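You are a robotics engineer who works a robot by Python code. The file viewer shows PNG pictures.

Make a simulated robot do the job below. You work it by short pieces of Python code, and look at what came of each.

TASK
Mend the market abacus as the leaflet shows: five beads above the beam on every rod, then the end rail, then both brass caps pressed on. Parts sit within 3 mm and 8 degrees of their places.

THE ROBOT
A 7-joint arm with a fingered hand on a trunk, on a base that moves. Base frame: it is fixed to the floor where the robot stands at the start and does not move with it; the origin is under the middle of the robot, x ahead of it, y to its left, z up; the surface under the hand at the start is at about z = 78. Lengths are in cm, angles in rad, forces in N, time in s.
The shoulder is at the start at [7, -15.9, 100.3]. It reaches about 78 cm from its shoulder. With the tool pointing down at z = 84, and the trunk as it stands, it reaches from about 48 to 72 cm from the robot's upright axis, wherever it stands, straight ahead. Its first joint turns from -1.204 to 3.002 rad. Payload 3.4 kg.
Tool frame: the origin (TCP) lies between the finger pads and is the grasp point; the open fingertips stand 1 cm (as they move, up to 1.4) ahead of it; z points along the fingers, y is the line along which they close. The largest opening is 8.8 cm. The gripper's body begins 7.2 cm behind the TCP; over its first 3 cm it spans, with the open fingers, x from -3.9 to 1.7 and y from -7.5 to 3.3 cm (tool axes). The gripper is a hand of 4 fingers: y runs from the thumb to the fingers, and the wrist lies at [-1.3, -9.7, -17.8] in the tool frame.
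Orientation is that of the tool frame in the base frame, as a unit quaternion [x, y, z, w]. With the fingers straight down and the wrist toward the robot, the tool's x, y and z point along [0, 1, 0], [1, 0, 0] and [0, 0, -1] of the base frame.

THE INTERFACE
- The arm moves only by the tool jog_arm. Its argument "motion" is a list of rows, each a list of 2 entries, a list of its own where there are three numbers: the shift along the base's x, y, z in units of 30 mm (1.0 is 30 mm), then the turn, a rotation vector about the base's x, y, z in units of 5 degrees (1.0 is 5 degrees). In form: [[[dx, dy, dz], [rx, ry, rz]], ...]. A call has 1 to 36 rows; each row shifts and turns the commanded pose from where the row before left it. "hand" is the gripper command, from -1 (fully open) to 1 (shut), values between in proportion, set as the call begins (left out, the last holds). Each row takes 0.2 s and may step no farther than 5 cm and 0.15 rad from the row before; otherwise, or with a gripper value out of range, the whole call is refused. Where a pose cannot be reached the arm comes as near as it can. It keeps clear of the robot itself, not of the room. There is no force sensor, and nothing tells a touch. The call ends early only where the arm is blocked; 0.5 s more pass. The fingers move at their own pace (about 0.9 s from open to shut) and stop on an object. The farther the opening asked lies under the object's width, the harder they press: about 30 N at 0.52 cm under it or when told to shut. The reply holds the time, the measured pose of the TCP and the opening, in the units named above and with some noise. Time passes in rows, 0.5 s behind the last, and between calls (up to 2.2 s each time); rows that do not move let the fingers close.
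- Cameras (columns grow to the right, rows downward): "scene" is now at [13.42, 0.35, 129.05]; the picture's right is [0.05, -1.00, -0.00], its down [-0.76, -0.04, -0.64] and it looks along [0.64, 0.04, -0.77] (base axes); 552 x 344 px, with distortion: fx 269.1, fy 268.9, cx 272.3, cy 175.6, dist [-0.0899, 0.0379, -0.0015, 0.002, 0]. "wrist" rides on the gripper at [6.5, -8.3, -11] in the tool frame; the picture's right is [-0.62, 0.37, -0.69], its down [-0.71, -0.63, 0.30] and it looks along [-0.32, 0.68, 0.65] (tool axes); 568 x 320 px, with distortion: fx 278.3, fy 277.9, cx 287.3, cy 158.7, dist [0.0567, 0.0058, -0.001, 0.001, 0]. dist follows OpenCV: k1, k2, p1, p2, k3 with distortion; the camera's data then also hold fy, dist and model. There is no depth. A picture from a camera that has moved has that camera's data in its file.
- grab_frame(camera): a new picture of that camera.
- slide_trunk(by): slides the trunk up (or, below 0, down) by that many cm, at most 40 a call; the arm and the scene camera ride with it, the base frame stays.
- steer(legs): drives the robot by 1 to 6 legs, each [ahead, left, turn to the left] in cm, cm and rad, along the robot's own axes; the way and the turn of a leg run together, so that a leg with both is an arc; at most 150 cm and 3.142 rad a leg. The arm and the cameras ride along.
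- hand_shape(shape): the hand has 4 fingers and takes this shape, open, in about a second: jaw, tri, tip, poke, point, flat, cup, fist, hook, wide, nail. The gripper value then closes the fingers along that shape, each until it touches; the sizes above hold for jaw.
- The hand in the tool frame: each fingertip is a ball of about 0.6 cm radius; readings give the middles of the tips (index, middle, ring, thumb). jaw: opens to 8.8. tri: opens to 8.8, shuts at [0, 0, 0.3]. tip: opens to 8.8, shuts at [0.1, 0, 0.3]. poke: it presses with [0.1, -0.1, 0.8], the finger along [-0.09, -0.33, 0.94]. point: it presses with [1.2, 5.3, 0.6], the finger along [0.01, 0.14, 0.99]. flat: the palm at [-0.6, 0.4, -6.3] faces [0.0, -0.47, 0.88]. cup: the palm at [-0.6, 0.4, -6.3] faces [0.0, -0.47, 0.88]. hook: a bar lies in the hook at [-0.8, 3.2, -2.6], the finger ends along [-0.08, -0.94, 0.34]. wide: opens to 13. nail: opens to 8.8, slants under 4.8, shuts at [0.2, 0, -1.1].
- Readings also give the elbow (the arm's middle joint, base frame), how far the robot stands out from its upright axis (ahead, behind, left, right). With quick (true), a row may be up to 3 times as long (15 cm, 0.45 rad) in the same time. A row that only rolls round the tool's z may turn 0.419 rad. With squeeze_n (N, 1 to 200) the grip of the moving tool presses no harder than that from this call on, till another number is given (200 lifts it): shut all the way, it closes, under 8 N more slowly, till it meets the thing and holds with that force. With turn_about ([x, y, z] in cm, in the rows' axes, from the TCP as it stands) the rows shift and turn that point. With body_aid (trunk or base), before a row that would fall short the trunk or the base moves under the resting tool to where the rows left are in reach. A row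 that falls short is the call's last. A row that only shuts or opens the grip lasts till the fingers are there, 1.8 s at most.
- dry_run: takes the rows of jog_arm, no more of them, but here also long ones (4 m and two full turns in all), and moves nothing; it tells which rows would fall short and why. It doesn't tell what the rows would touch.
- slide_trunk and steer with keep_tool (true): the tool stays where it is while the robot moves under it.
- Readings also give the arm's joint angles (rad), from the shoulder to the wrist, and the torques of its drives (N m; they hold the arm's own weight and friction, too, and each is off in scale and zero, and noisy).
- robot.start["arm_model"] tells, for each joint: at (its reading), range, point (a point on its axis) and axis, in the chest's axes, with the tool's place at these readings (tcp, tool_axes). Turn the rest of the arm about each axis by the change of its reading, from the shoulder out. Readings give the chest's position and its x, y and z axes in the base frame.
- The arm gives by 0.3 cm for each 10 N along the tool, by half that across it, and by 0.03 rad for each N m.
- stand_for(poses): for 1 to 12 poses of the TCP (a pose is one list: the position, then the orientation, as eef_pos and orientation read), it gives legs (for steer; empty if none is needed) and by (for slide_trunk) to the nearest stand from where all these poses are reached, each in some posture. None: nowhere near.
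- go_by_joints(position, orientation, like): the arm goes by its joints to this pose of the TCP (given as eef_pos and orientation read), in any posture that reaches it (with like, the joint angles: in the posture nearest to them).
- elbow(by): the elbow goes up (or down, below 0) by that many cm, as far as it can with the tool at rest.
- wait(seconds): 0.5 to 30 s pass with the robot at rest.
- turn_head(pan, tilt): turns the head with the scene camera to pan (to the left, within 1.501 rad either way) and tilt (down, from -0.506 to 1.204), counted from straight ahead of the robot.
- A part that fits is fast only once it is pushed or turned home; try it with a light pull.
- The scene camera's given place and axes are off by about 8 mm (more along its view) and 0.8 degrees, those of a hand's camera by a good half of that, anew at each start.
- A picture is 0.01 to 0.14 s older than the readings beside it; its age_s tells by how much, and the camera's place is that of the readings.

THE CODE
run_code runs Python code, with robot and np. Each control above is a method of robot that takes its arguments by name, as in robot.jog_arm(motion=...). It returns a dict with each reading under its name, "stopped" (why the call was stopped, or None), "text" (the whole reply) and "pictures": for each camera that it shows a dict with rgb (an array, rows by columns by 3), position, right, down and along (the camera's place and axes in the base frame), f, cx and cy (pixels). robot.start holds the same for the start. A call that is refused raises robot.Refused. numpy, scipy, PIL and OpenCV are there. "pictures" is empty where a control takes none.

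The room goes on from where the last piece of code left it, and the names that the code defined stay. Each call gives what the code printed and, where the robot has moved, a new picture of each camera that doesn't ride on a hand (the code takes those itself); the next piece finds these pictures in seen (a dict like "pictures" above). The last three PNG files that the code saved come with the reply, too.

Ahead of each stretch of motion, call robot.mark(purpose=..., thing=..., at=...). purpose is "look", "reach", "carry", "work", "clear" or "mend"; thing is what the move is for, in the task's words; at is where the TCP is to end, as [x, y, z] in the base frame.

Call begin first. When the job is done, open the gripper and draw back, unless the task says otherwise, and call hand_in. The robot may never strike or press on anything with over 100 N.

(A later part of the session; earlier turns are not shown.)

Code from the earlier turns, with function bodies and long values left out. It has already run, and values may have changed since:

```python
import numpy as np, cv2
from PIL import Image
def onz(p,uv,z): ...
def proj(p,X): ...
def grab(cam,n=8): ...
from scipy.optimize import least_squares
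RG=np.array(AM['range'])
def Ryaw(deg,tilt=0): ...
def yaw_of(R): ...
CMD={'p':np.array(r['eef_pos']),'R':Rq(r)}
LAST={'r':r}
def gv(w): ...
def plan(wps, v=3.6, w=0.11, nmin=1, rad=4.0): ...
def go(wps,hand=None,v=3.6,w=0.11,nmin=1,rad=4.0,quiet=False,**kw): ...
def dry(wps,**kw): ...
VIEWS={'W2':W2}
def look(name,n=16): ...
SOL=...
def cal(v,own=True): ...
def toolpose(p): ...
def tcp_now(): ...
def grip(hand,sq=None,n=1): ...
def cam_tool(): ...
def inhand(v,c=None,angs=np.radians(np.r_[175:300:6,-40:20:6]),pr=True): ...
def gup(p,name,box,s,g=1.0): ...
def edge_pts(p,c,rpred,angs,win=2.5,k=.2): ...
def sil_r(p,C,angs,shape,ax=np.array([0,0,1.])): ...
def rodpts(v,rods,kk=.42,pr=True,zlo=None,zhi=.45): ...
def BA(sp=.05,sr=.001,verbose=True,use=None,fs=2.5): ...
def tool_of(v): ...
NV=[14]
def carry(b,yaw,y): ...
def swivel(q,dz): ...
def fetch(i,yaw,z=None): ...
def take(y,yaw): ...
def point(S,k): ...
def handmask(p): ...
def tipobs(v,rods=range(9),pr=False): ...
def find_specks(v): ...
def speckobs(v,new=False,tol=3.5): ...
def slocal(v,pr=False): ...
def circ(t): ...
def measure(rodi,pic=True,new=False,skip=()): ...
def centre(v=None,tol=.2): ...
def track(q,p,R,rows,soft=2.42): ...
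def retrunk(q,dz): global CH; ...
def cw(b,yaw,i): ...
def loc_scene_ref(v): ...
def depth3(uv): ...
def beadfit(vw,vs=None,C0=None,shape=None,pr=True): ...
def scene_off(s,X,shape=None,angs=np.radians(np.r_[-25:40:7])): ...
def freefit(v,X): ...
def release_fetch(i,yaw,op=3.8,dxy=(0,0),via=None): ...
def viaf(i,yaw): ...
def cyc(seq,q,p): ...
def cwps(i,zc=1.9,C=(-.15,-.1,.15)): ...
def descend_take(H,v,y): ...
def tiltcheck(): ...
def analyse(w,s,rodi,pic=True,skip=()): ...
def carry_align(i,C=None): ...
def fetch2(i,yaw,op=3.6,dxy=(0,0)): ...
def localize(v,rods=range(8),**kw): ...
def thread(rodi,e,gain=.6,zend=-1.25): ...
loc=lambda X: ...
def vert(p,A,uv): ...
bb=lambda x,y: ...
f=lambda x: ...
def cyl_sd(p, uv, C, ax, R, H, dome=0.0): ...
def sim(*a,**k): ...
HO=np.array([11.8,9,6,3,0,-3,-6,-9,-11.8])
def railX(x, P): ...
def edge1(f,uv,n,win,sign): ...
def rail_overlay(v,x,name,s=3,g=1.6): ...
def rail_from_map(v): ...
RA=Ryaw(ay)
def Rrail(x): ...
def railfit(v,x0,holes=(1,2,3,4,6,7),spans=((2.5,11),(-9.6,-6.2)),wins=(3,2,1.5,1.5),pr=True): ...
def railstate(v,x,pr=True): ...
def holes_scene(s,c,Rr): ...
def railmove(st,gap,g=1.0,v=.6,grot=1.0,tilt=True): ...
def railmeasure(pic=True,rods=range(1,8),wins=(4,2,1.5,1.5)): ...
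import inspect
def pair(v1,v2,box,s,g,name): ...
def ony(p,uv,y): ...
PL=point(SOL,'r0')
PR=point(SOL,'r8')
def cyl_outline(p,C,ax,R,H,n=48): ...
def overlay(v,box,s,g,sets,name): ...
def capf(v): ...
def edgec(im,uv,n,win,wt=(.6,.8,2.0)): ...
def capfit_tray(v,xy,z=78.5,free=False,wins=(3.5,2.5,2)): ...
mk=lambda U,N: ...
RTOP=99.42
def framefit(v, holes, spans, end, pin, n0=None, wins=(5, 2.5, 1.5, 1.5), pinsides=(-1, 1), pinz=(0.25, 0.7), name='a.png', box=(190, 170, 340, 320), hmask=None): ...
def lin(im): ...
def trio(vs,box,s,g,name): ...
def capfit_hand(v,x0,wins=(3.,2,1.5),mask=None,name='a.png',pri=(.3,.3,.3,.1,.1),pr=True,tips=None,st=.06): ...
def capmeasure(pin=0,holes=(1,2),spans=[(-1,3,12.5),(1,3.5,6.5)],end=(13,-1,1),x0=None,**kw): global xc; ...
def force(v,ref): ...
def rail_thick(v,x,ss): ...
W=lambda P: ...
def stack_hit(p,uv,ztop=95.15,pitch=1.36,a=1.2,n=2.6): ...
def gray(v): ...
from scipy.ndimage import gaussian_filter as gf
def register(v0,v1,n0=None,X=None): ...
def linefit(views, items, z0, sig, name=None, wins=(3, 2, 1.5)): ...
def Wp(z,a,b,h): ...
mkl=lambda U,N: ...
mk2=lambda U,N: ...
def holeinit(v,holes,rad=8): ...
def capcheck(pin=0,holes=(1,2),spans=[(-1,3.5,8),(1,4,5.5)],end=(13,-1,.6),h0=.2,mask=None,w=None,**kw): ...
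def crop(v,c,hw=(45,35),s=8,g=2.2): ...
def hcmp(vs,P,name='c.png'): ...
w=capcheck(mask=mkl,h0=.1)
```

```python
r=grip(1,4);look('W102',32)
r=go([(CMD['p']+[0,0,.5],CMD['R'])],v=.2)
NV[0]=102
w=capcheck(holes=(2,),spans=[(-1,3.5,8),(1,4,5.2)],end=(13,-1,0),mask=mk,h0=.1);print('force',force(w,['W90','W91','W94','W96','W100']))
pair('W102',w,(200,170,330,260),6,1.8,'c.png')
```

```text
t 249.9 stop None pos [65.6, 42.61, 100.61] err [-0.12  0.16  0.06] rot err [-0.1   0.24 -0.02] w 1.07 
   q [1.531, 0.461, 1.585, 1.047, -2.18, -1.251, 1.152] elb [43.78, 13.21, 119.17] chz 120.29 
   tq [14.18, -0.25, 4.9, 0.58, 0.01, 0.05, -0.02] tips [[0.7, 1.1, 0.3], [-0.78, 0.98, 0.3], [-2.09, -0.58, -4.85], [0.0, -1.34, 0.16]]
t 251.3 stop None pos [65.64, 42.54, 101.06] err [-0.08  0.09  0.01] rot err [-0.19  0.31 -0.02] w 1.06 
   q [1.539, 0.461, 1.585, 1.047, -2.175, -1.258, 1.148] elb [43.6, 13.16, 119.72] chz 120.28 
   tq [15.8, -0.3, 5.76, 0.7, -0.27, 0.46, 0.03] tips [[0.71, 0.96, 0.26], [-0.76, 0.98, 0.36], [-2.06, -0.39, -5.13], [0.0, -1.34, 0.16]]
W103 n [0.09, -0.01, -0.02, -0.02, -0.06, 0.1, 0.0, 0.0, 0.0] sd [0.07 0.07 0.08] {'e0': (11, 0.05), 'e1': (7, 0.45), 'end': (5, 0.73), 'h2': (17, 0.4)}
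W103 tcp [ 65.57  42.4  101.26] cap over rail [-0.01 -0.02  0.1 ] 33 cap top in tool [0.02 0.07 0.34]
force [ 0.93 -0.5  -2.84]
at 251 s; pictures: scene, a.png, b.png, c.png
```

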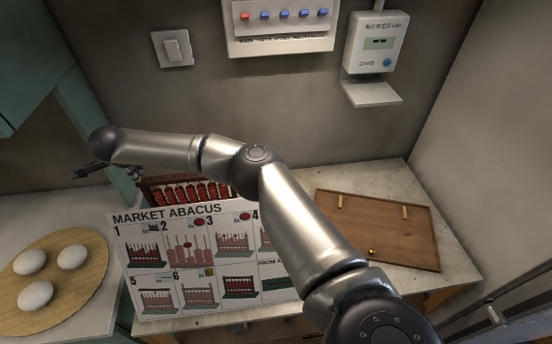

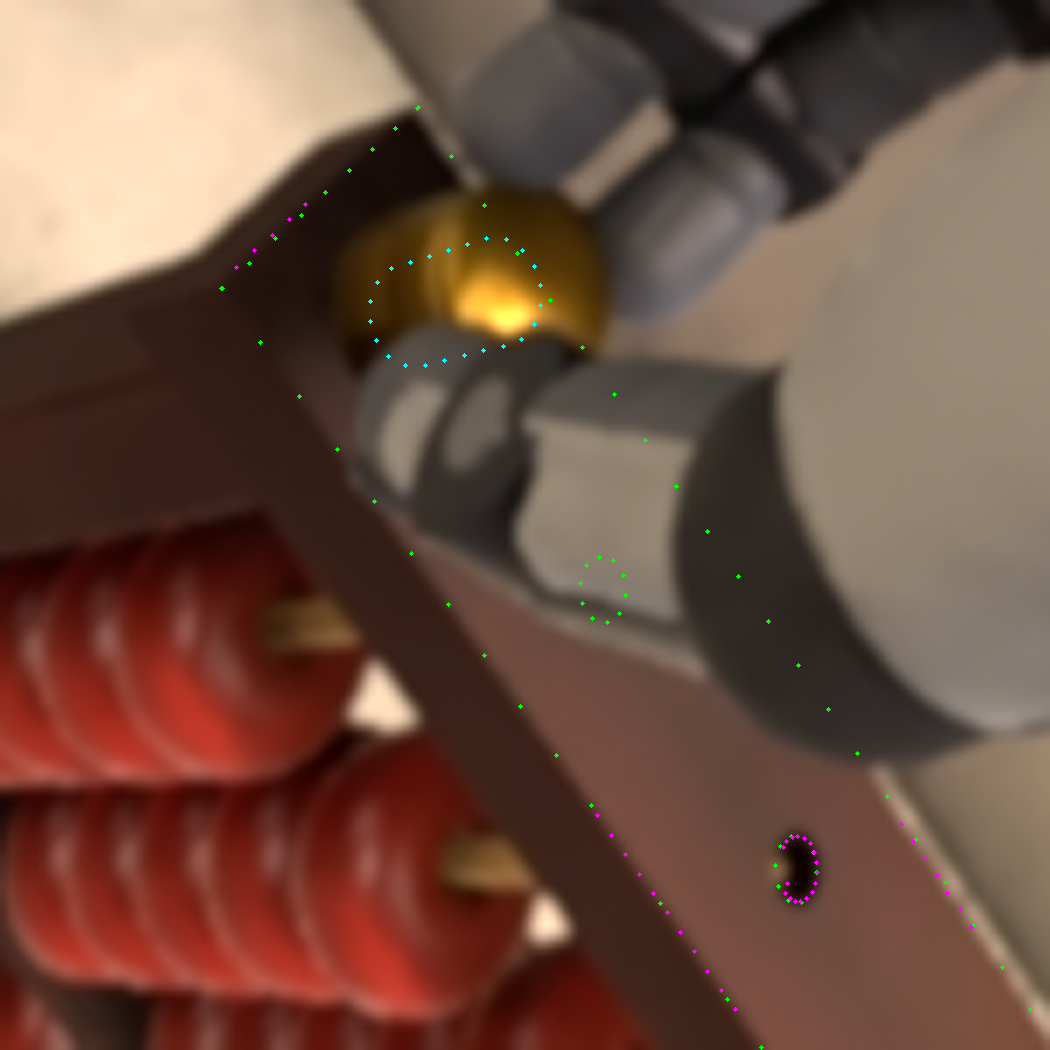

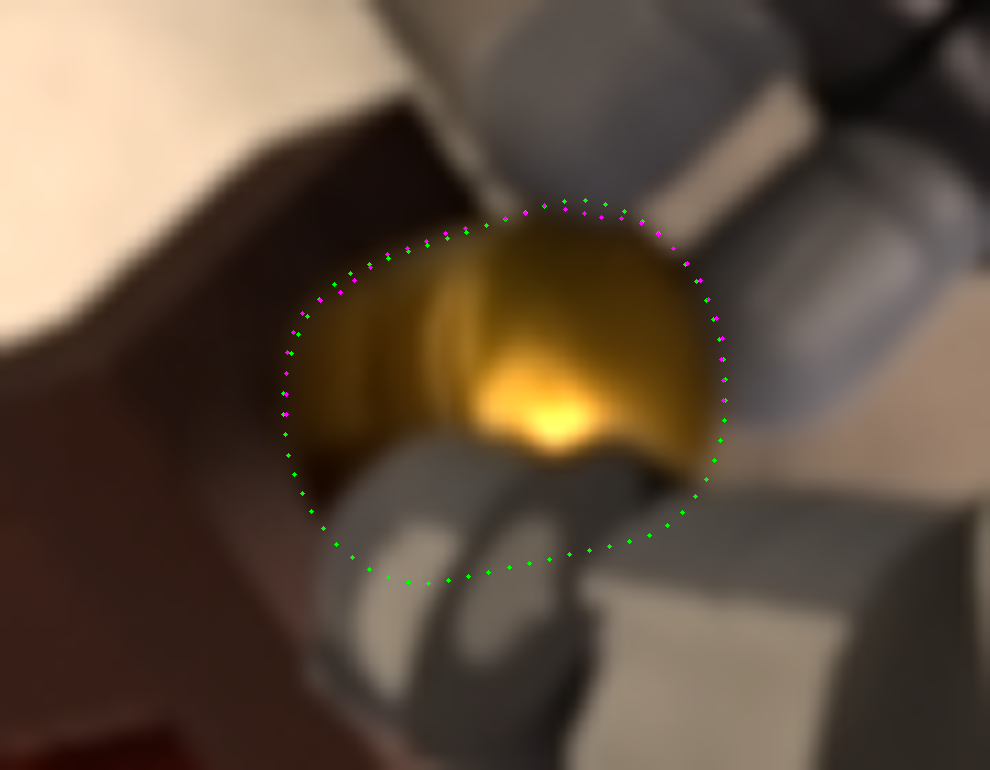

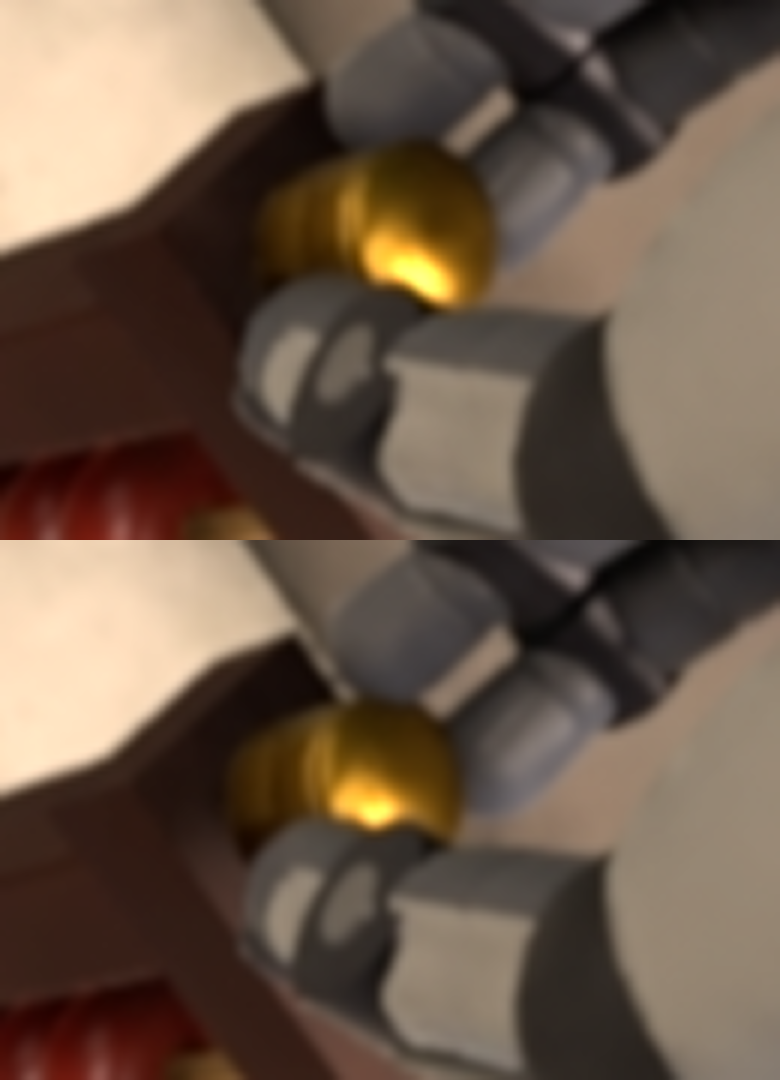

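```python
q=np.array(LAST['r']['joint angles']);Bc=np.array([45.5,-17.77])
for yaw,yp in[(50,10),(60,10),(45,20)]:
    print('yaw',yaw,yp)
    out=[((65.7,42.3,105),Ryaw(10)),((65,14,105.5),Ryaw(10)),((62,-6,104),Ryaw(10+(yaw-10)*.35)),((Bc[0]+1.5,Bc[1]+.5,91),Ryaw(yaw*.95)),((*Bc,85),Ryaw(yaw)),((*Bc,79.8),Ryaw(yaw))]
    back=[((*Bc,86),Ryaw(yaw))]+out[2:4][::-1]+[((64.5,12,105.5),Ryaw(yp)),((PR[0],PR[1]-.3,104.5),Ryaw(yp)),((*PR[:2],99.8),Ryaw(yp))]
    sim(q,[out,back]);print(len(plan(out,rad=5)[0]))
print(dry(out[:-1]+[((*Bc,82),Ryaw(yaw))],rad=5))
```

```text
yaw 50 10
  -> [ 45.5  -17.77  79.8 ] 50 q [ 1.93  2.41  0.84  1.53 -1.12 -0.82 -1.37] elb [ 14.84 -21.48 111.63] clr [10.32  9.76  8.4   7.18  8.74] lim 0.13 err 0.00 dq 0.18
  -> [65.   18.86 99.8 ] 10 q [ 1.2   1.27  1.93  1.78 -2.22 -1.24  1.04] elb [ 40.57  -9.25 117.14] clr [14.31  6.97  6.35  4.56  8.72] lim 0.14 err 0.00 dq 0.21
26
yaw 60 10
  -> [ 45.5  -17.77  79.8 ] 60 q [ 2.    2.38  0.84  1.45 -1.13 -0.98 -1.53] elb [ 16.04 -21.2  110.66] clr [10.32  9.76  8.46  7.18  8.76] lim 0.16 err 0.00 dq 0.21
  -> [65.   18.86 99.8 ] 10 q [ 1.36  1.28  1.73  1.78 -2.19 -1.2   1.07] elb [ 40.67  -9.3  118.46] clr [15.09  7.54  6.35  4.56  8.75] lim 0.16 err 0.00 dq 0.23
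26
yaw 45 20
  -> [ 45.5  -17.77  79.8 ] 45 q [ 1.88  2.41  0.84  1.57 -1.11 -0.73 -1.3 ] elb [ 14.49 -21.7  112.43] clr [10.32  9.75  8.37  7.18  8.73] lim 0.12 err 0.00 dq 0.18
  -> [65.   18.86 99.8 ] 20 q [ 1.08  1.29  2.06  1.76 -2.15 -1.15  0.82] elb [ 40.   -10.04 116.62] clr [14.82  6.73  6.7   4.1   8.73] lim 0.14 err 0.00 dq 0.19
26
(25, 'every row is in reach\nfingertips at the last pose, as now bent (base frame): [[45.6, -16.5, 81.7], [46.7, -17.6, 81.6], [46.6, -19.5, 87.2], [44.5, -18.6, 81.8]]')
at 251 s; pictures: scene
```

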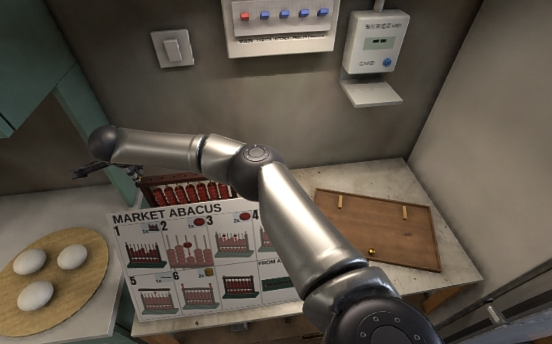

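```python
print(RG)
for yaw,yp in[(35,10),(25,10),(-70,0),(-85,0)]:
    print('yaw',yaw,yp)
    out=[((65.7,42.3,105),Ryaw(10)),((65,14,105.5),Ryaw(yp)),((62,-6,104),Ryaw(yp+(yaw-yp)*.3)),((Bc[0]+1.5,Bc[1]+.5,91),Ryaw(yaw*.95)),((*Bc,85),Ryaw(yaw)),((*Bc,79.8),Ryaw(yaw))]
    back=[((*Bc,86),Ryaw(yaw))]+out[2:4][::-1]+[((64.5,12,105.5),Ryaw(yp)),((PR[0],PR[1]-.3,104.5),Ryaw(yp)),((*PR[:2],99.8),Ryaw(yp))]
    sim(q,[out,back]);print(len(plan(out,rad=5)[0]))
for k,v in VIEWS.items():
    if k[0]=='W' and 'cmd' in v and v['cmd'][0][2]<84: print(k,v['cmd'][0],round(yaw_of(v['cmd'][1])),v['r']['joint angles'],v['r']['elbow'])
```

```text
[[-1.15  2.97]
 [-0.4   2.57]
 [-2.57  2.57]
 [ 0.03  2.51]
 [-2.86  2.86]
 [-2.01  2.01]
 [-3.    3.  ]]
yaw 35 10
  -> [ 45.5  -17.77  79.8 ] 35 q [ 1.8   2.41  0.82  1.65 -1.13 -0.55 -1.11] elb [ 13.99 -22.05 113.94] clr [10.32  9.75  8.3   7.18  8.7 ] lim 0.11 err 0.00 dq 0.19
  -> [65.   18.86 99.8 ] 10 q [ 0.83  1.18  2.39  1.78 -2.32 -1.34  0.95] elb [ 40.15  -8.65 113.45] clr [12.23  5.05  6.35  4.56  8.67] lim 0.11 err 0.00 dq 0.19
26
yaw 25 10
  -> [ 45.5  -17.77  79.8 ] 25 q [ 1.72  2.4   0.81  1.72 -1.25 -0.39 -0.82] elb [ 13.82 -22.31 115.29] clr [10.32  9.75  8.26  7.02  8.69] lim 0.1 err 0.00 dq 0.18
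  -> [65.   18.86 99.8 ] 10 q [ 0.84  1.19  2.38  1.78 -2.32 -1.34  0.95] elb [ 40.16  -8.67 113.52] clr [12.27  5.09  6.35  4.56  8.64] lim 0.12 err 0.00 dq 0.18
26
yaw -70 0
  -> [ 45.5  -17.77  79.8 ] -70 q [ 1.56  2.    0.75  1.98 -2.6  -1.2   2.34] elb [ 24.38 -21.74 118.23] clr [10.33  8.71  7.75  3.54  8.45] lim 0.26 err 0.00 dq 0.15
  -> [65.   18.86 99.8 ] 0 q [ 1.49  1.24  1.59  1.77 -2.23 -1.29  1.28] elb [ 41.35  -8.19 119.28] clr [14.64  7.79  6.13  3.51  8.4 ] lim 0.27 err 0.00 dq 0.14
27
yaw -85 0
  -> [ 45.5  -17.77  79.8 ] -85 q [ 1.51  1.9   0.8   1.92 -2.4  -1.29  2.54] elb [ 27.19 -20.79 118.6 ] clr [10.32  7.25  7.25  4.19  8.44] lim 0.36 err 0.00 dq 0.15
  -> [65.   18.86 99.8 ] 0 q [ 1.51  1.24  1.57  1.77 -2.22 -1.29  1.28] elb [ 41.36  -8.18 119.42] clr [14.73  7.42  6.13  4.19  8.37] lim 0.36 err 0.00 dq 0.12
28
W5 [ 51.34 -17.16  83.3 ] -20 [2.046, 2.51, 1.094, 2.066, -2.4, -1.087, 0.728] [12.89, -20.25, 101.32]
W6 [ 51.24 -17.16  79.9 ] -20 [1.937, 2.456, 1.005, 2.023, -2.452, -0.939, 0.86] [13.76, -21.36, 103.29]
W7 [ 51.24 -17.16  79.9 ] -20 [1.937, 2.456, 1.007, 2.025, -2.452, -0.939, 0.86] [13.57, -21.36, 103.64]
W8 [ 51.6 -16.8  83. ] -19 [1.763, 2.403, 1.138, 2.073, -2.353, -0.923, 0.916] [14.33, -22.31, 107.2]
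W9 [ 51.01 -17.4   79.5 ] -20 [1.805, 2.405, 1.016, 2.018, -2.447, -0.85, 0.963] [14.38, -21.97, 106.25]
W10 [ 51.01 -17.4   79.5 ] -20 [1.806, 2.403, 1.018, 2.018, -2.447, -0.85, 0.963] [14.38, -21.97, 106.25]
W11 [ 51.2 -17.2  82.5] -19 [1.756, 2.41, 1.124, 2.066, -2.363, -0.901, 0.918] [13.89, -22.47, 107.22]
W18 [ 49.1  -22.65  79.5 ] -20 [1.637, 2.44, 1.079, 1.927, -2.309, -0.658, 0.862] [12.76, -22.45, 109.25]
W19 [ 49.2  -22.65  82.5 ] -20 [1.569, 2.463, 1.187, 1.976, -2.218, -0.698, 0.822] [11.94, -22.3, 111.12]
W24 [ 48.28 -28.57  79.5 ] -20 [1.511, 2.423, 1.091, 1.744, -2.047, -0.461, 0.639] [13.14, -22.63, 111.87]
W25 [ 48.78 -28.47  82.39] -20 [1.45, 2.428, 1.187, 1.775, -1.969, -0.508, 0.607] [13.07, -22.57, 113.63]
W30 [ 49.23 -34.14  81.6 ] -20 [1.689, 2.255, 0.85, 1.337, -1.648, -0.302, 0.202] [17.71, -22.58, 116.73]
W31 [ 49.24 -34.04  82.8 ] -20 [1.649, 2.279, 0.902, 1.382, -1.676, -0.325, 0.23] [16.98, -22.41, 117.28]
W36 [ 42.96 -32.81  81.6 ] -80 [1.536, 2.241, 0.867, 1.691, -2.461, -0.976, 2.023] [17.89, -22.48, 119.09]
W37 [ 43.59 -32.77  82.56] -80 [1.518, 2.236, 0.904, 1.691, -2.435, -0.986, 2.004] [17.99, -22.69, 119.57]
W43 [ 43.67 -25.18  81.6 ] -80 [1.419, 2.122, 0.904, 1.894, -2.478, -1.119, 2.283] [21.33, -22.39, 120.33]
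W44 [ 43.69 -24.98  82.57] -80 [1.403, 2.152, 0.948, 1.927, -2.47, -1.141, 2.257] [20.32, -22.49, 120.65]
W50 [52.34 -4.66 81.6 ] 22 [2.053, 2.285, 0.681, 1.941, -2.215, -0.597, 0.229] [18.69, -20.79, 110.41]
W51 [52.7  -4.46 82.37] 22 [2.049, 2.262, 0.695, 1.948, -2.211, -0.613, 0.251] [19.53, -21.09, 110.62]
W58 [ 48.31 -11.36  81.6 ] 52 [1.965, 2.351, 0.836, 1.716, -1.326, -0.775, -1.086] [16.56, -21.45, 111.75]
W59 [ 48.21 -11.83  82.46] 52 [1.927, 2.354, 0.873, 1.726, -1.299, -0.784, -1.096] [15.88, -21.64, 112.35]
W70 [ 60.34 -24.21  83.4 ] -22 [1.705, 1.941, 0.853, 1.388, -2.147, -0.471, 0.972] [26.18, -20.83, 117.62]
W71 [ 60.42 -24.01  80.96] -23 [1.763, 1.885, 0.71, 1.337, -2.21, -0.412, 1.094] [27.83, -20.3, 116.78]
W72 [ 60.42 -24.01  80.96] -23 [1.765, 1.885, 0.709, 1.337, -2.21, -0.412, 1.096] [27.83, -20.3, 116.78]
W73 [ 60.42 -24.01  83.96] -23 [1.7, 1.958, 0.89, 1.421, -2.164, -0.511, 0.981] [25.79, -21.18, 117.32]
W85 [58.3  -6.98 82.  ] 15 [1.733, 1.881, 0.768, 1.723, -2.271, -0.363, 0.735] [28.01, -20.29, 117.36]
W86 [58.43 -7.12 79.7 ] 15 [1.829, 1.829, 0.606, 1.649, -2.363, -0.295, 0.85] [29.04, -19.68, 116.91]
W87 [58.33 -7.12 79.92] 15 [1.819, 1.84, 0.625, 1.663, -2.358, -0.305, 0.838] [29.02, -19.9, 117.16]
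W88 [58.33 -7.12 81.52] 15 [1.735, 1.874, 0.756, 1.705, -2.265, -0.346, 0.733] [28.03, -20.22, 117.19]
at 251 s; pictures: none, as the robot has not moved
```

```python
robot.mark(purpose='reach',thing='brass cap',at=[45.5,-17.77,79.85])
yaw=-88;yp=0
outB=[((65.7,42.4,105),Ryaw(10)),((65,14,105.5),Ryaw(-5)),((62,-6,104),Ryaw(-28)),((Bc[0]+1.5,Bc[1]+.5,91),Ryaw(yaw*.95)),((*Bc,85),Ryaw(yaw)),((*Bc,82),Ryaw(yaw))]
sim(q,[outB])
r=go(outB,rad=5,hand=gv(2.9),squeeze_n=8)
NV[0]+=1;w='W%d'%NV[0];look(w,32);SOL['n'+w]=np.zeros(6);VIEWS['S104']=grab('scene',16)
p=cal(w);U,N=cyl_outline(p,np.r_[Bc,78.5],[0,0,1],.8,1.4)
overlay(w,np.array([0,0,568,320]),2,1.3,[(U[::3],(0,255,0))],'a.png');gup(VIEWS['S104'],'b.png',(120,150,250,215),8,1.6)
```

```text
-> [ 45.5  -17.77  82.  ] -88 q [ 1.5   1.95  0.89  1.96 -2.36 -1.37  2.51] elb [ 25.96 -21.28 118.95] clr [10.34  7.31  7.19  4.52  8.41] lim 0.38 err 0.00 dq 0.15
t 258.3 stop None pos [45.43, -17.73, 82.06] err [-0.07  0.04  0.06] rot err [-0.   -0.   -0.05] w 2.88 
   q [1.51, 1.943, 0.881, 1.962, -2.363, -1.372, 2.513] elb [26.02, -20.84, 119.08] chz 120.62 
   tq [0.56, 0.35, 3.7, 0.38, -0.11, -0.36, 0.02] tips [[0.64, 2.04, 0.38], [-0.8, 1.98, 0.41], [-2.1, -0.48, -4.73], [0.04, -2.08, 0.24]]
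at 258 s; pictures: scene, a.png, b.png
```

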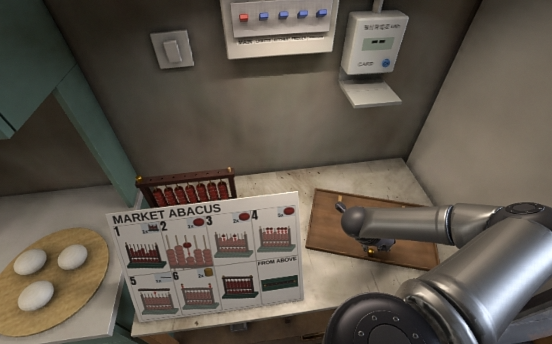

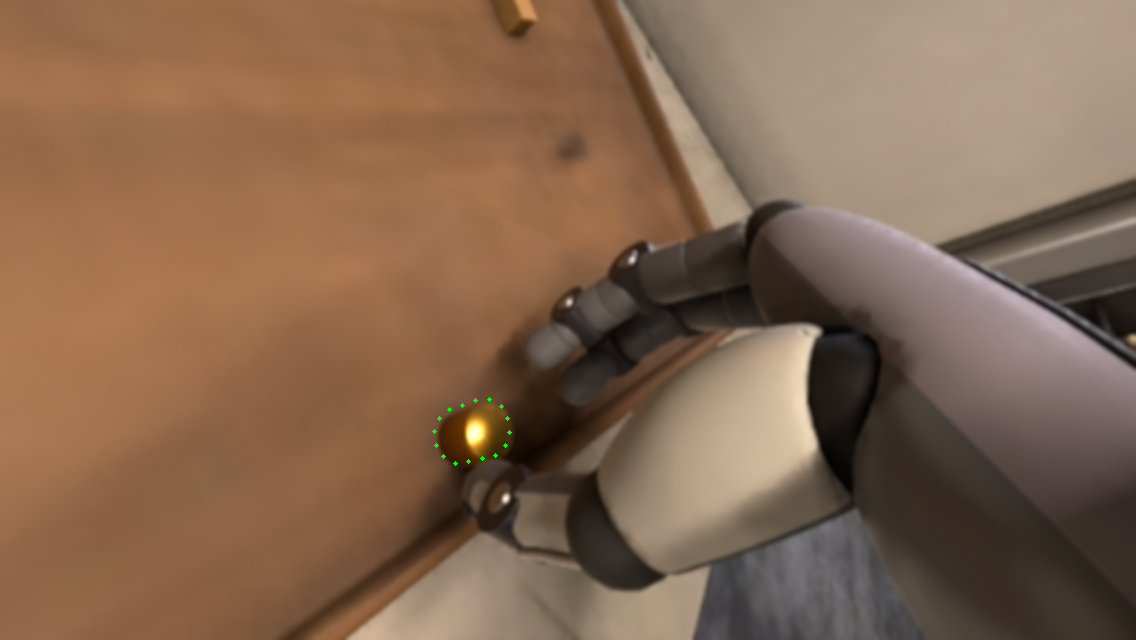

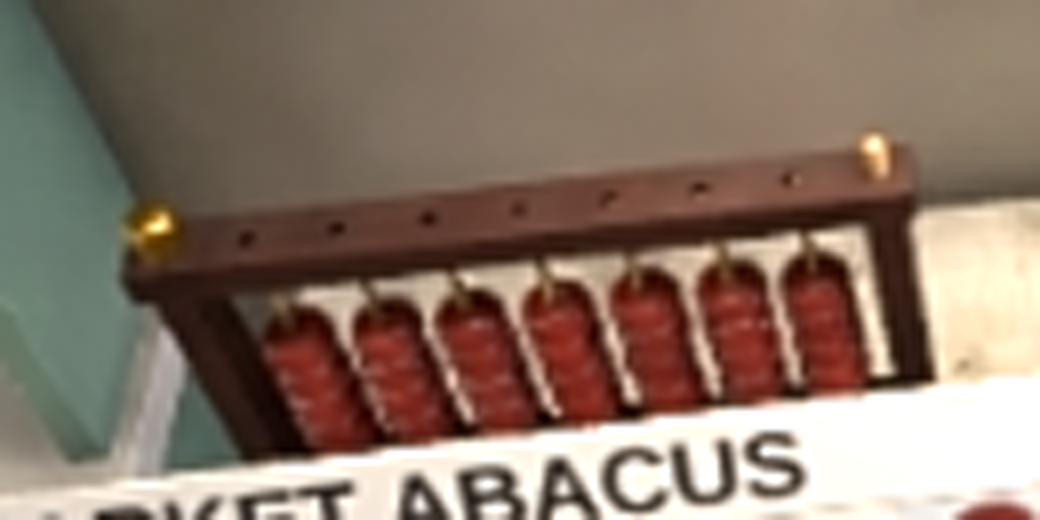

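```python
xB=capfit_tray(w,Bc,free=False)
print(capfit_hand(w,np.r_[tool_of(w)[1].T@(np.r_[xB[:2],78.5]-tool_of(w)[0]),0,0],name=None))
rim=onz(p,np.array([[292,637],[440,532],[620,408]])/2,79.2);d=rim[2]-rim[0];d/=np.linalg.norm(d);n=np.array([-d[1],d[0]]);dist=(rim[0][:2]-xB[:2])@n;print(rim,dist,np.degrees(np.arctan2(n[1],n[0])))
R=tool_of(w)[1];print([(R@t)[:2]@n*np.sign(dist) for t in np.array(r['fingertips'])],tool_of(w)[0])
```

```text
cap [ 45.34 -17.78   0.8    1.4 ] 46 med 0.007870745616686603 cap-tcp [ 0.05 -0.11] tool [0.04 0.11 3.56]
W104 cap bottom (tool) [0.089, 0.053, 3.474] lean deg [0.8  0.24] 62 med 0.006 sd [0.031, 0.042, 0.075, 0.009, 0.009] cc None
[0.09 0.05 3.47 0.01 0.  ]
[[ 46.14 -11.7   79.2 ]
 [ 44.61 -15.12  79.2 ]
 [ 41.09 -22.86  79.2 ]] -1.7789256433591825 -24.304837667237333
[np.float64(-1.4763469106461058), np.float64(-0.15828196311533063), np.float64(2.098323040222641), np.float64(0.8838033346310967)] [ 45.29 -17.67  82.06]
at 258 s; pictures: a.png
```

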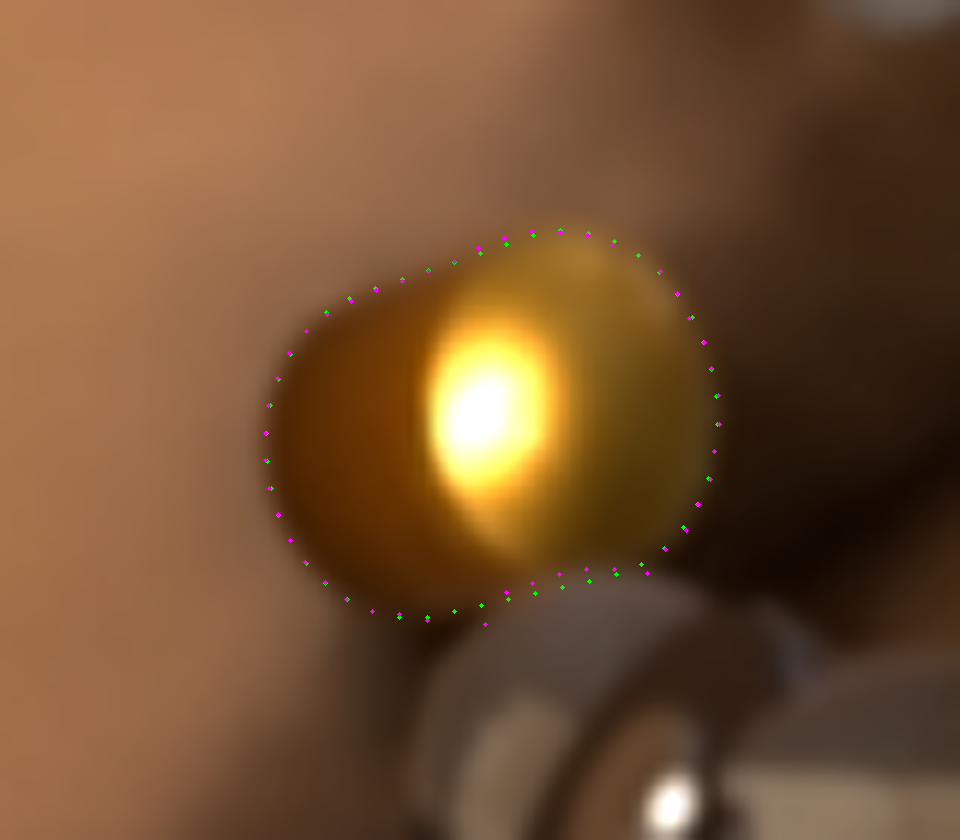

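```python
r=go([(CMD['p']+[.07,-.03,-1.0],CMD['R']),(CMD['p']+[.07,-.03,-2.22],CMD['R'])],v=1.0,rad=.3)
NV[0]+=1;w='W%d'%NV[0];look(w,16);x=capfit_hand(w,[0,0.03,1.3,0,0],name=None)
assert np.abs(x[:2]).max()<.3 and 1.1<x[2]<1.5
r=grip(1,8)
robot.mark(purpose='carry',thing='brass cap',at=[65.0,18.86,100.95])
p0=CMD['p'].copy();r=go([(p0+[0,0,1.6],CMD['R'])],v=.9)
NV[0]+=1;w='W%d'%NV[0];look(w,32);xc=capfit_hand(w,[0,0.03,1.3,0,0],mask=mk,tips=r['fingertips'],pri=(.2,.2,.1,.1,.1))
print(force(w,[w]))
```

```text
t 259.7 stop None pos [45.42, -17.82, 79.82] err [-0.15 -0.02  0.04] rot err [-0.   -0.    0.06] w 2.88 
   q [1.517, 1.871, 0.794, 1.901, -2.361, -1.304, 2.578] elb [27.77, -20.4, 118.82] chz 120.63 
   tq [0.95, 0.49, 3.48, 0.29, -0.05, -0.26, 0.05] tips [[0.64, 2.04, 0.38], [-0.8, 1.98, 0.41], [-2.1, -0.48, -4.73], [0.04, -2.08, 0.24]]
W105 cap bottom (tool) [0.138, -0.045, 1.163] lean deg [ 0.29 -0.47] 60 med 0.005 sd [0.03, 0.04, 0.057, 0.008, 0.009] cc None
t 261.1 stop None pos [45.46, -17.79, 79.79] err [-0.11  0.01  0.01] rot err [-0.   -0.   -0.05] w 0.69 
   q [1.517, 1.869, 0.794, 1.899, -2.361, -1.304, 2.578] elb [27.97, -20.24, 118.91] chz 120.62 
   tq [0.57, 0.42, 3.88, 0.33, -0.12, -0.39, -0.04] tips [[0.77, 0.83, 0.43], [-0.68, 0.91, 0.27], [-2.1, -0.44, -4.87], [-0.06, -1.19, 0.21]]
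t 262.1 stop None pos [45.49, -17.77, 81.39] err [-0.08  0.03  0.01] rot err [-0.   -0.    0.06] w 0.74 
   q [1.515, 1.922, 0.857, 1.939, -2.361, -1.353, 2.527] elb [26.59, -21.07, 119.07] chz 120.62 
   tq [0.0, 1.16, 4.36, 0.69, -0.11, -0.44, -0.06] tips [[0.73, 0.84, 0.39], [-0.68, 0.91, 0.27], [-2.04, -0.4, -5.42], [-0.06, -1.19, 0.21]]
W106 cap bottom (tool) [0.059, -0.0, 1.139] lean deg [-2.19  2.9 ] 33 med 0.010 sd [0.04, 0.063, 0.08, 0.011, 0.015] cc [-0.02 -0.04  0.29]
[-0. -0. -0.]
at 262 s; pictures: scene, a.png
```

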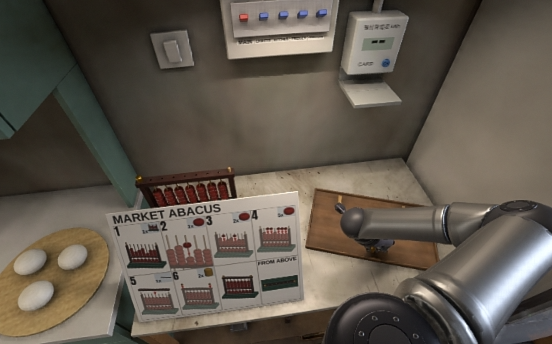

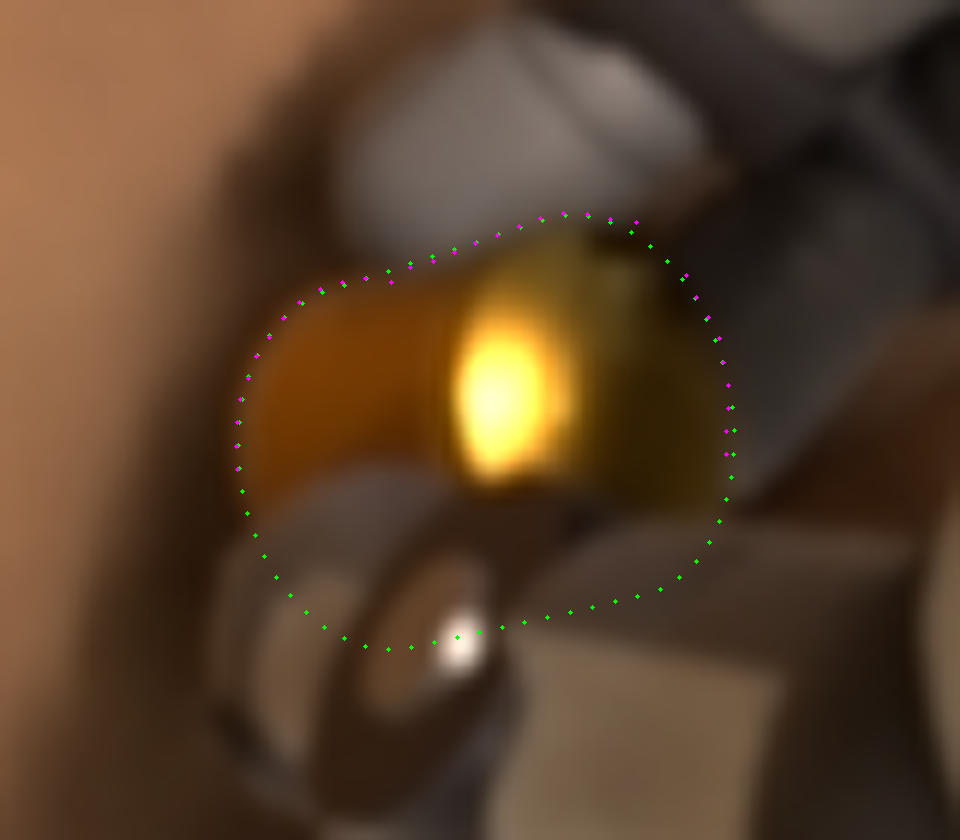

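```python
Rp=Ryaw(0);tgt=np.r_[PR[:2],101.2]-Rp@[0.03,0,1.15]+[0,.12,0]
back=[((*CMD['p'][:2],86),CMD['R'])]+outB[2:4][::-1]+[((64.6,11,105),Ryaw(-3)),((tgt[0],tgt[1]-.2,104.8),Rp),(tgt,Rp)]
sim(np.array(r['joint angles']),[back])
r=go(back,rad=5)
NV[0]+=1;w='W%d'%NV[0];look(w,48);VIEWS['S107']=grab('scene',16)
gup(VIEWS[w],'a.png',(0,0,568,320),2,1.5);gup(VIEWS['S107'],'c.png',(150,130,280,215),8,1.6)
```

```text
-> [ 65.    18.95 102.35] 0 q [ 1.56  1.24  1.58  1.77 -2.18 -1.34  1.25] elb [ 41.38  -8.17 120.09] clr [15.18  7.43  7.18  4.48  8.5 ] lim 0.38 err 0.00 dq 0.12
t 266.9 stop None pos [65.04, 19.16, 102.24] err [ 0.04  0.21 -0.11] rot err [ 0.08 -0.08 -0.  ] w 0.62 
   q [1.593, 1.236, 1.548, 1.777, -2.178, -1.337, 1.258] elb [41.55, -7.83, 120.25] chz 119.93 
   tq [8.86, 0.47, 6.41, 0.34, -0.37, 0.08, -0.08] tips [[0.86, 0.7, 0.38], [-0.68, 0.91, 0.27], [-2.07, -0.38, -5.49], [0.09, -1.13, 0.27]]
at 267 s; pictures: scene, a.png, c.png
```

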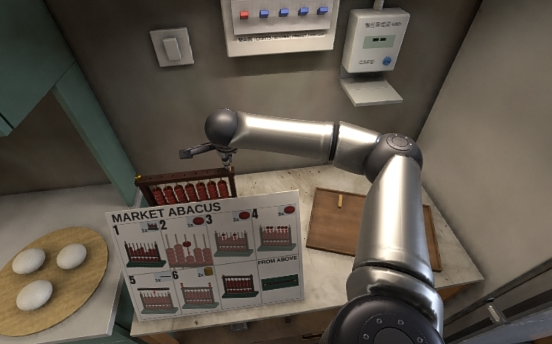

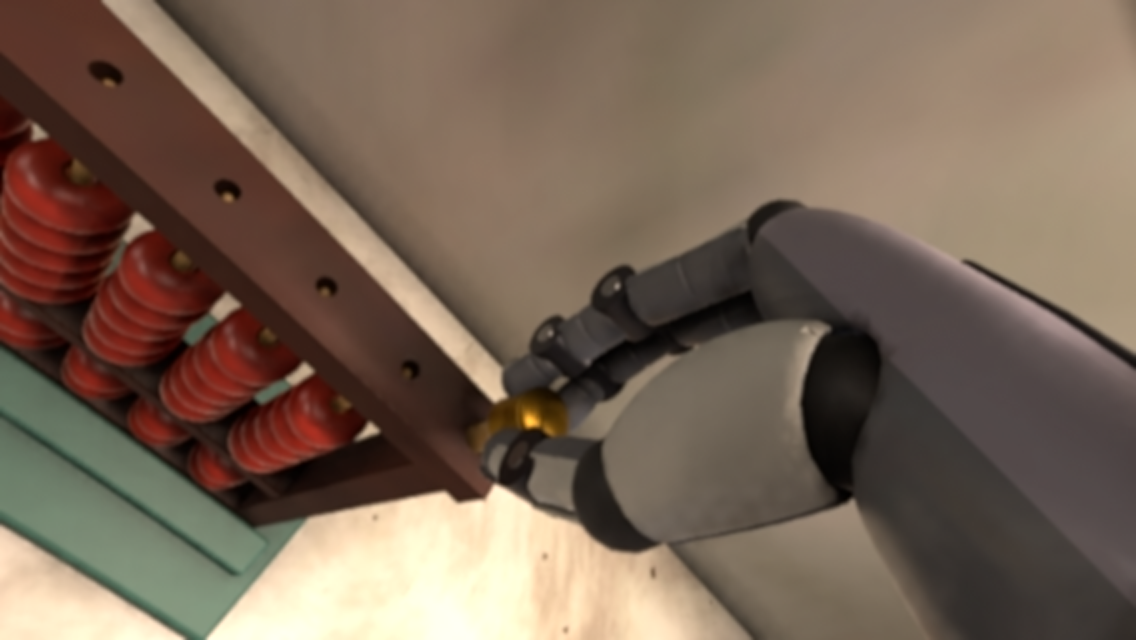

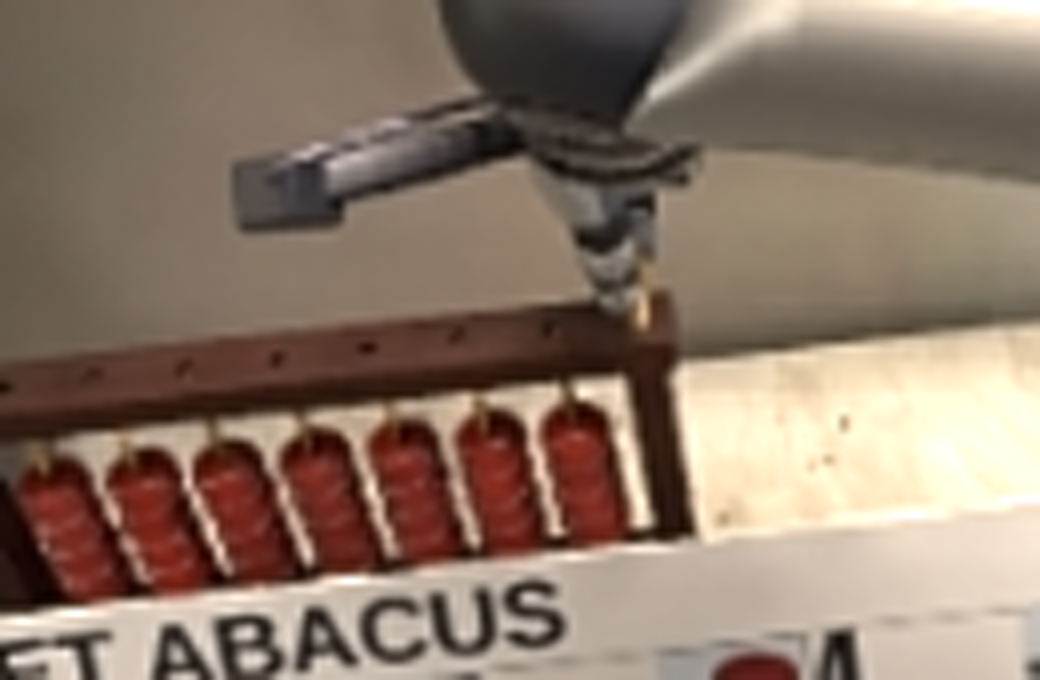

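```python
RS=dict(holes=(4,5,6,7),spans=[(-1,-11,.5),(1,-10.5,.5)],end=None)
def capmeasure(w=None,pin=8,holes=None,spans=None,end=None,**kw):
    global xc
    if w is None: NV[0]+=1;w='W%d'%NV[0];look(w,48)
    pw=framefit(w,holes,spans,end,pin,n0=holeinit(w,holes),wins=(2.5,2,1.5,1.5),box=(140,120,300,270),**kw)
    xc=capfit_hand(w,xc,mask=mk,tips=VIEWS[w]['r']['fingertips'],pri=(.2,.2,.1,.1,.1),name='b.png')
    t,R=tool_of(w);cb=t+R@xc[:3];ax=R@np.array([xc[3],xc[4],-1]);print('tcp',t,'cap bottom - pin base',cb-pw,'lean (base x,y)',np.degrees(ax[:2]));return cb-pw,ax
d,ax=capmeasure(w,pinsides=(),**RS)
```

```text
W107 n [-0.31, 0.0, -0.1, -0.12, -1.24, -0.04, 0.0, 0.0, 0.0] sd [0.06 0.06 0.06] {'e0': (52, 0.12), 'e1': (55, 0.11), 'h4': (17, 0.31), 'h5': (16, 0.21), 'h6': (17, 0.29), 'h7': (15, 0.23)}
W107 cap bottom (tool) [0.036, -0.013, 1.164] lean deg [-0.78  3.95] 33 med 0.009 sd [0.033, 0.051, 0.062, 0.013, 0.013] cc [-0.02 -0.01  0.31]
tcp [ 64.85  18.92 102.24] cap bottom - pin base [-0.13  0.11  1.66] lean (base x,y) [ 2.56 -0.77]
at 267 s; pictures: a.png, b.png
```

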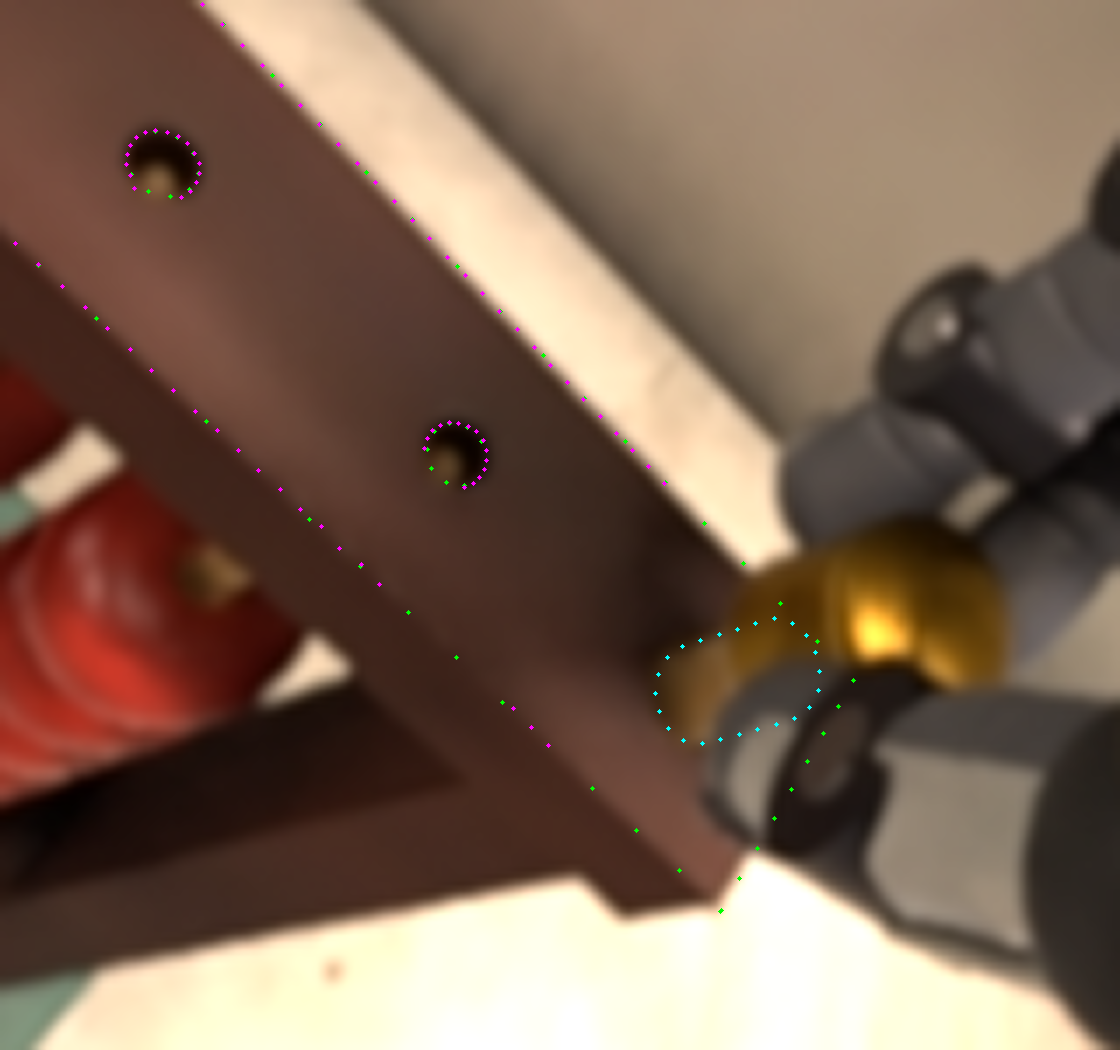

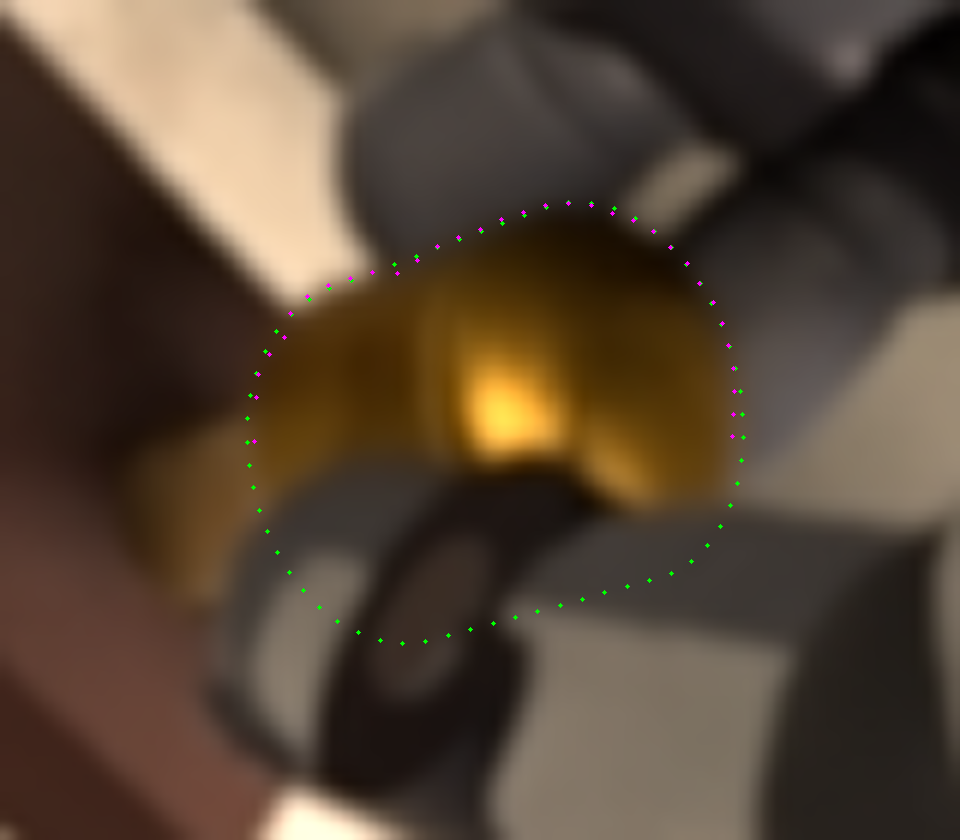

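```python
src=inspect.getsource(framefit)
src=src.replace("r_=least_squares(res,z,loss='cauchy',x_scale=[1,1,1,.02,.02,.02,1,1,1])","r_=least_squares(res,z,loss=lambda s:mixloss(s,9),x_scale=[1,1,1,.02,.02,.02,1,1,1])").replace("[.003]*3","[.0015]*3")
def mixloss(s,n):
    r=np.array([np.log1p(s),1/(1+s),-1/(1+s)**2]);r[0,-n:]=s[-n:];r[1,-n:]=1;r[2,-n:]=0;return r
exec(src)
d,ax=capmeasure(w,pinsides=(),**RS)
d,ax=capmeasure(w,pinsides=(1,),pinz=(.15,.5),**RS)
```

```text
W107 n [-0.07, -0.03, 0.1, -0.04, -0.09, -0.0, 0.0, 0.0, 0.0] sd [0.02 0.02 0.03] {'e0': (53, 0.21), 'e1': (55, 0.33), 'h4': (17, 0.36), 'h5': (16, 0.19), 'h6': (17, 0.25), 'h7': (15, 0.24)}
W107 cap bottom (tool) [0.031, 0.002, 1.178] lean deg [-1.07  3.92] 34 med 0.009 sd [0.034, 0.052, 0.066, 0.013, 0.016] cc [-0.02 -0.01  0.31]
tcp [ 64.89  18.92 102.28] cap bottom - pin base [-0.1   0.1   1.68] lean (base x,y) [ 3.68 -1.14]
W107 n [-0.07, -0.03, 0.09, -0.04, -0.09, -0.0, -0.01, -0.01, -0.01] sd [0.02 0.02 0.02] {'e0': (53, 0.22), 'e1': (55, 0.34), 'h4': (17, 0.33), 'h5': (16, 0.18), 'h6': (17, 0.27), 'h7': (15, 0.24), 'pin+1': (5, 0.08)}
W107 cap bottom (tool) [0.028, 0.008, 1.186] lean deg [-1.11  3.9 ] 34 med 0.008 sd [0.034, 0.052, 0.066, 0.013, 0.016] cc [-0.02 -0.01  0.31]
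tcp [ 64.89  18.92 102.27] cap bottom - pin base [-0.08  0.11  1.67] lean (base x,y) [ 3.66 -1.18]
at 267 s; pictures: a.png, b.png
```

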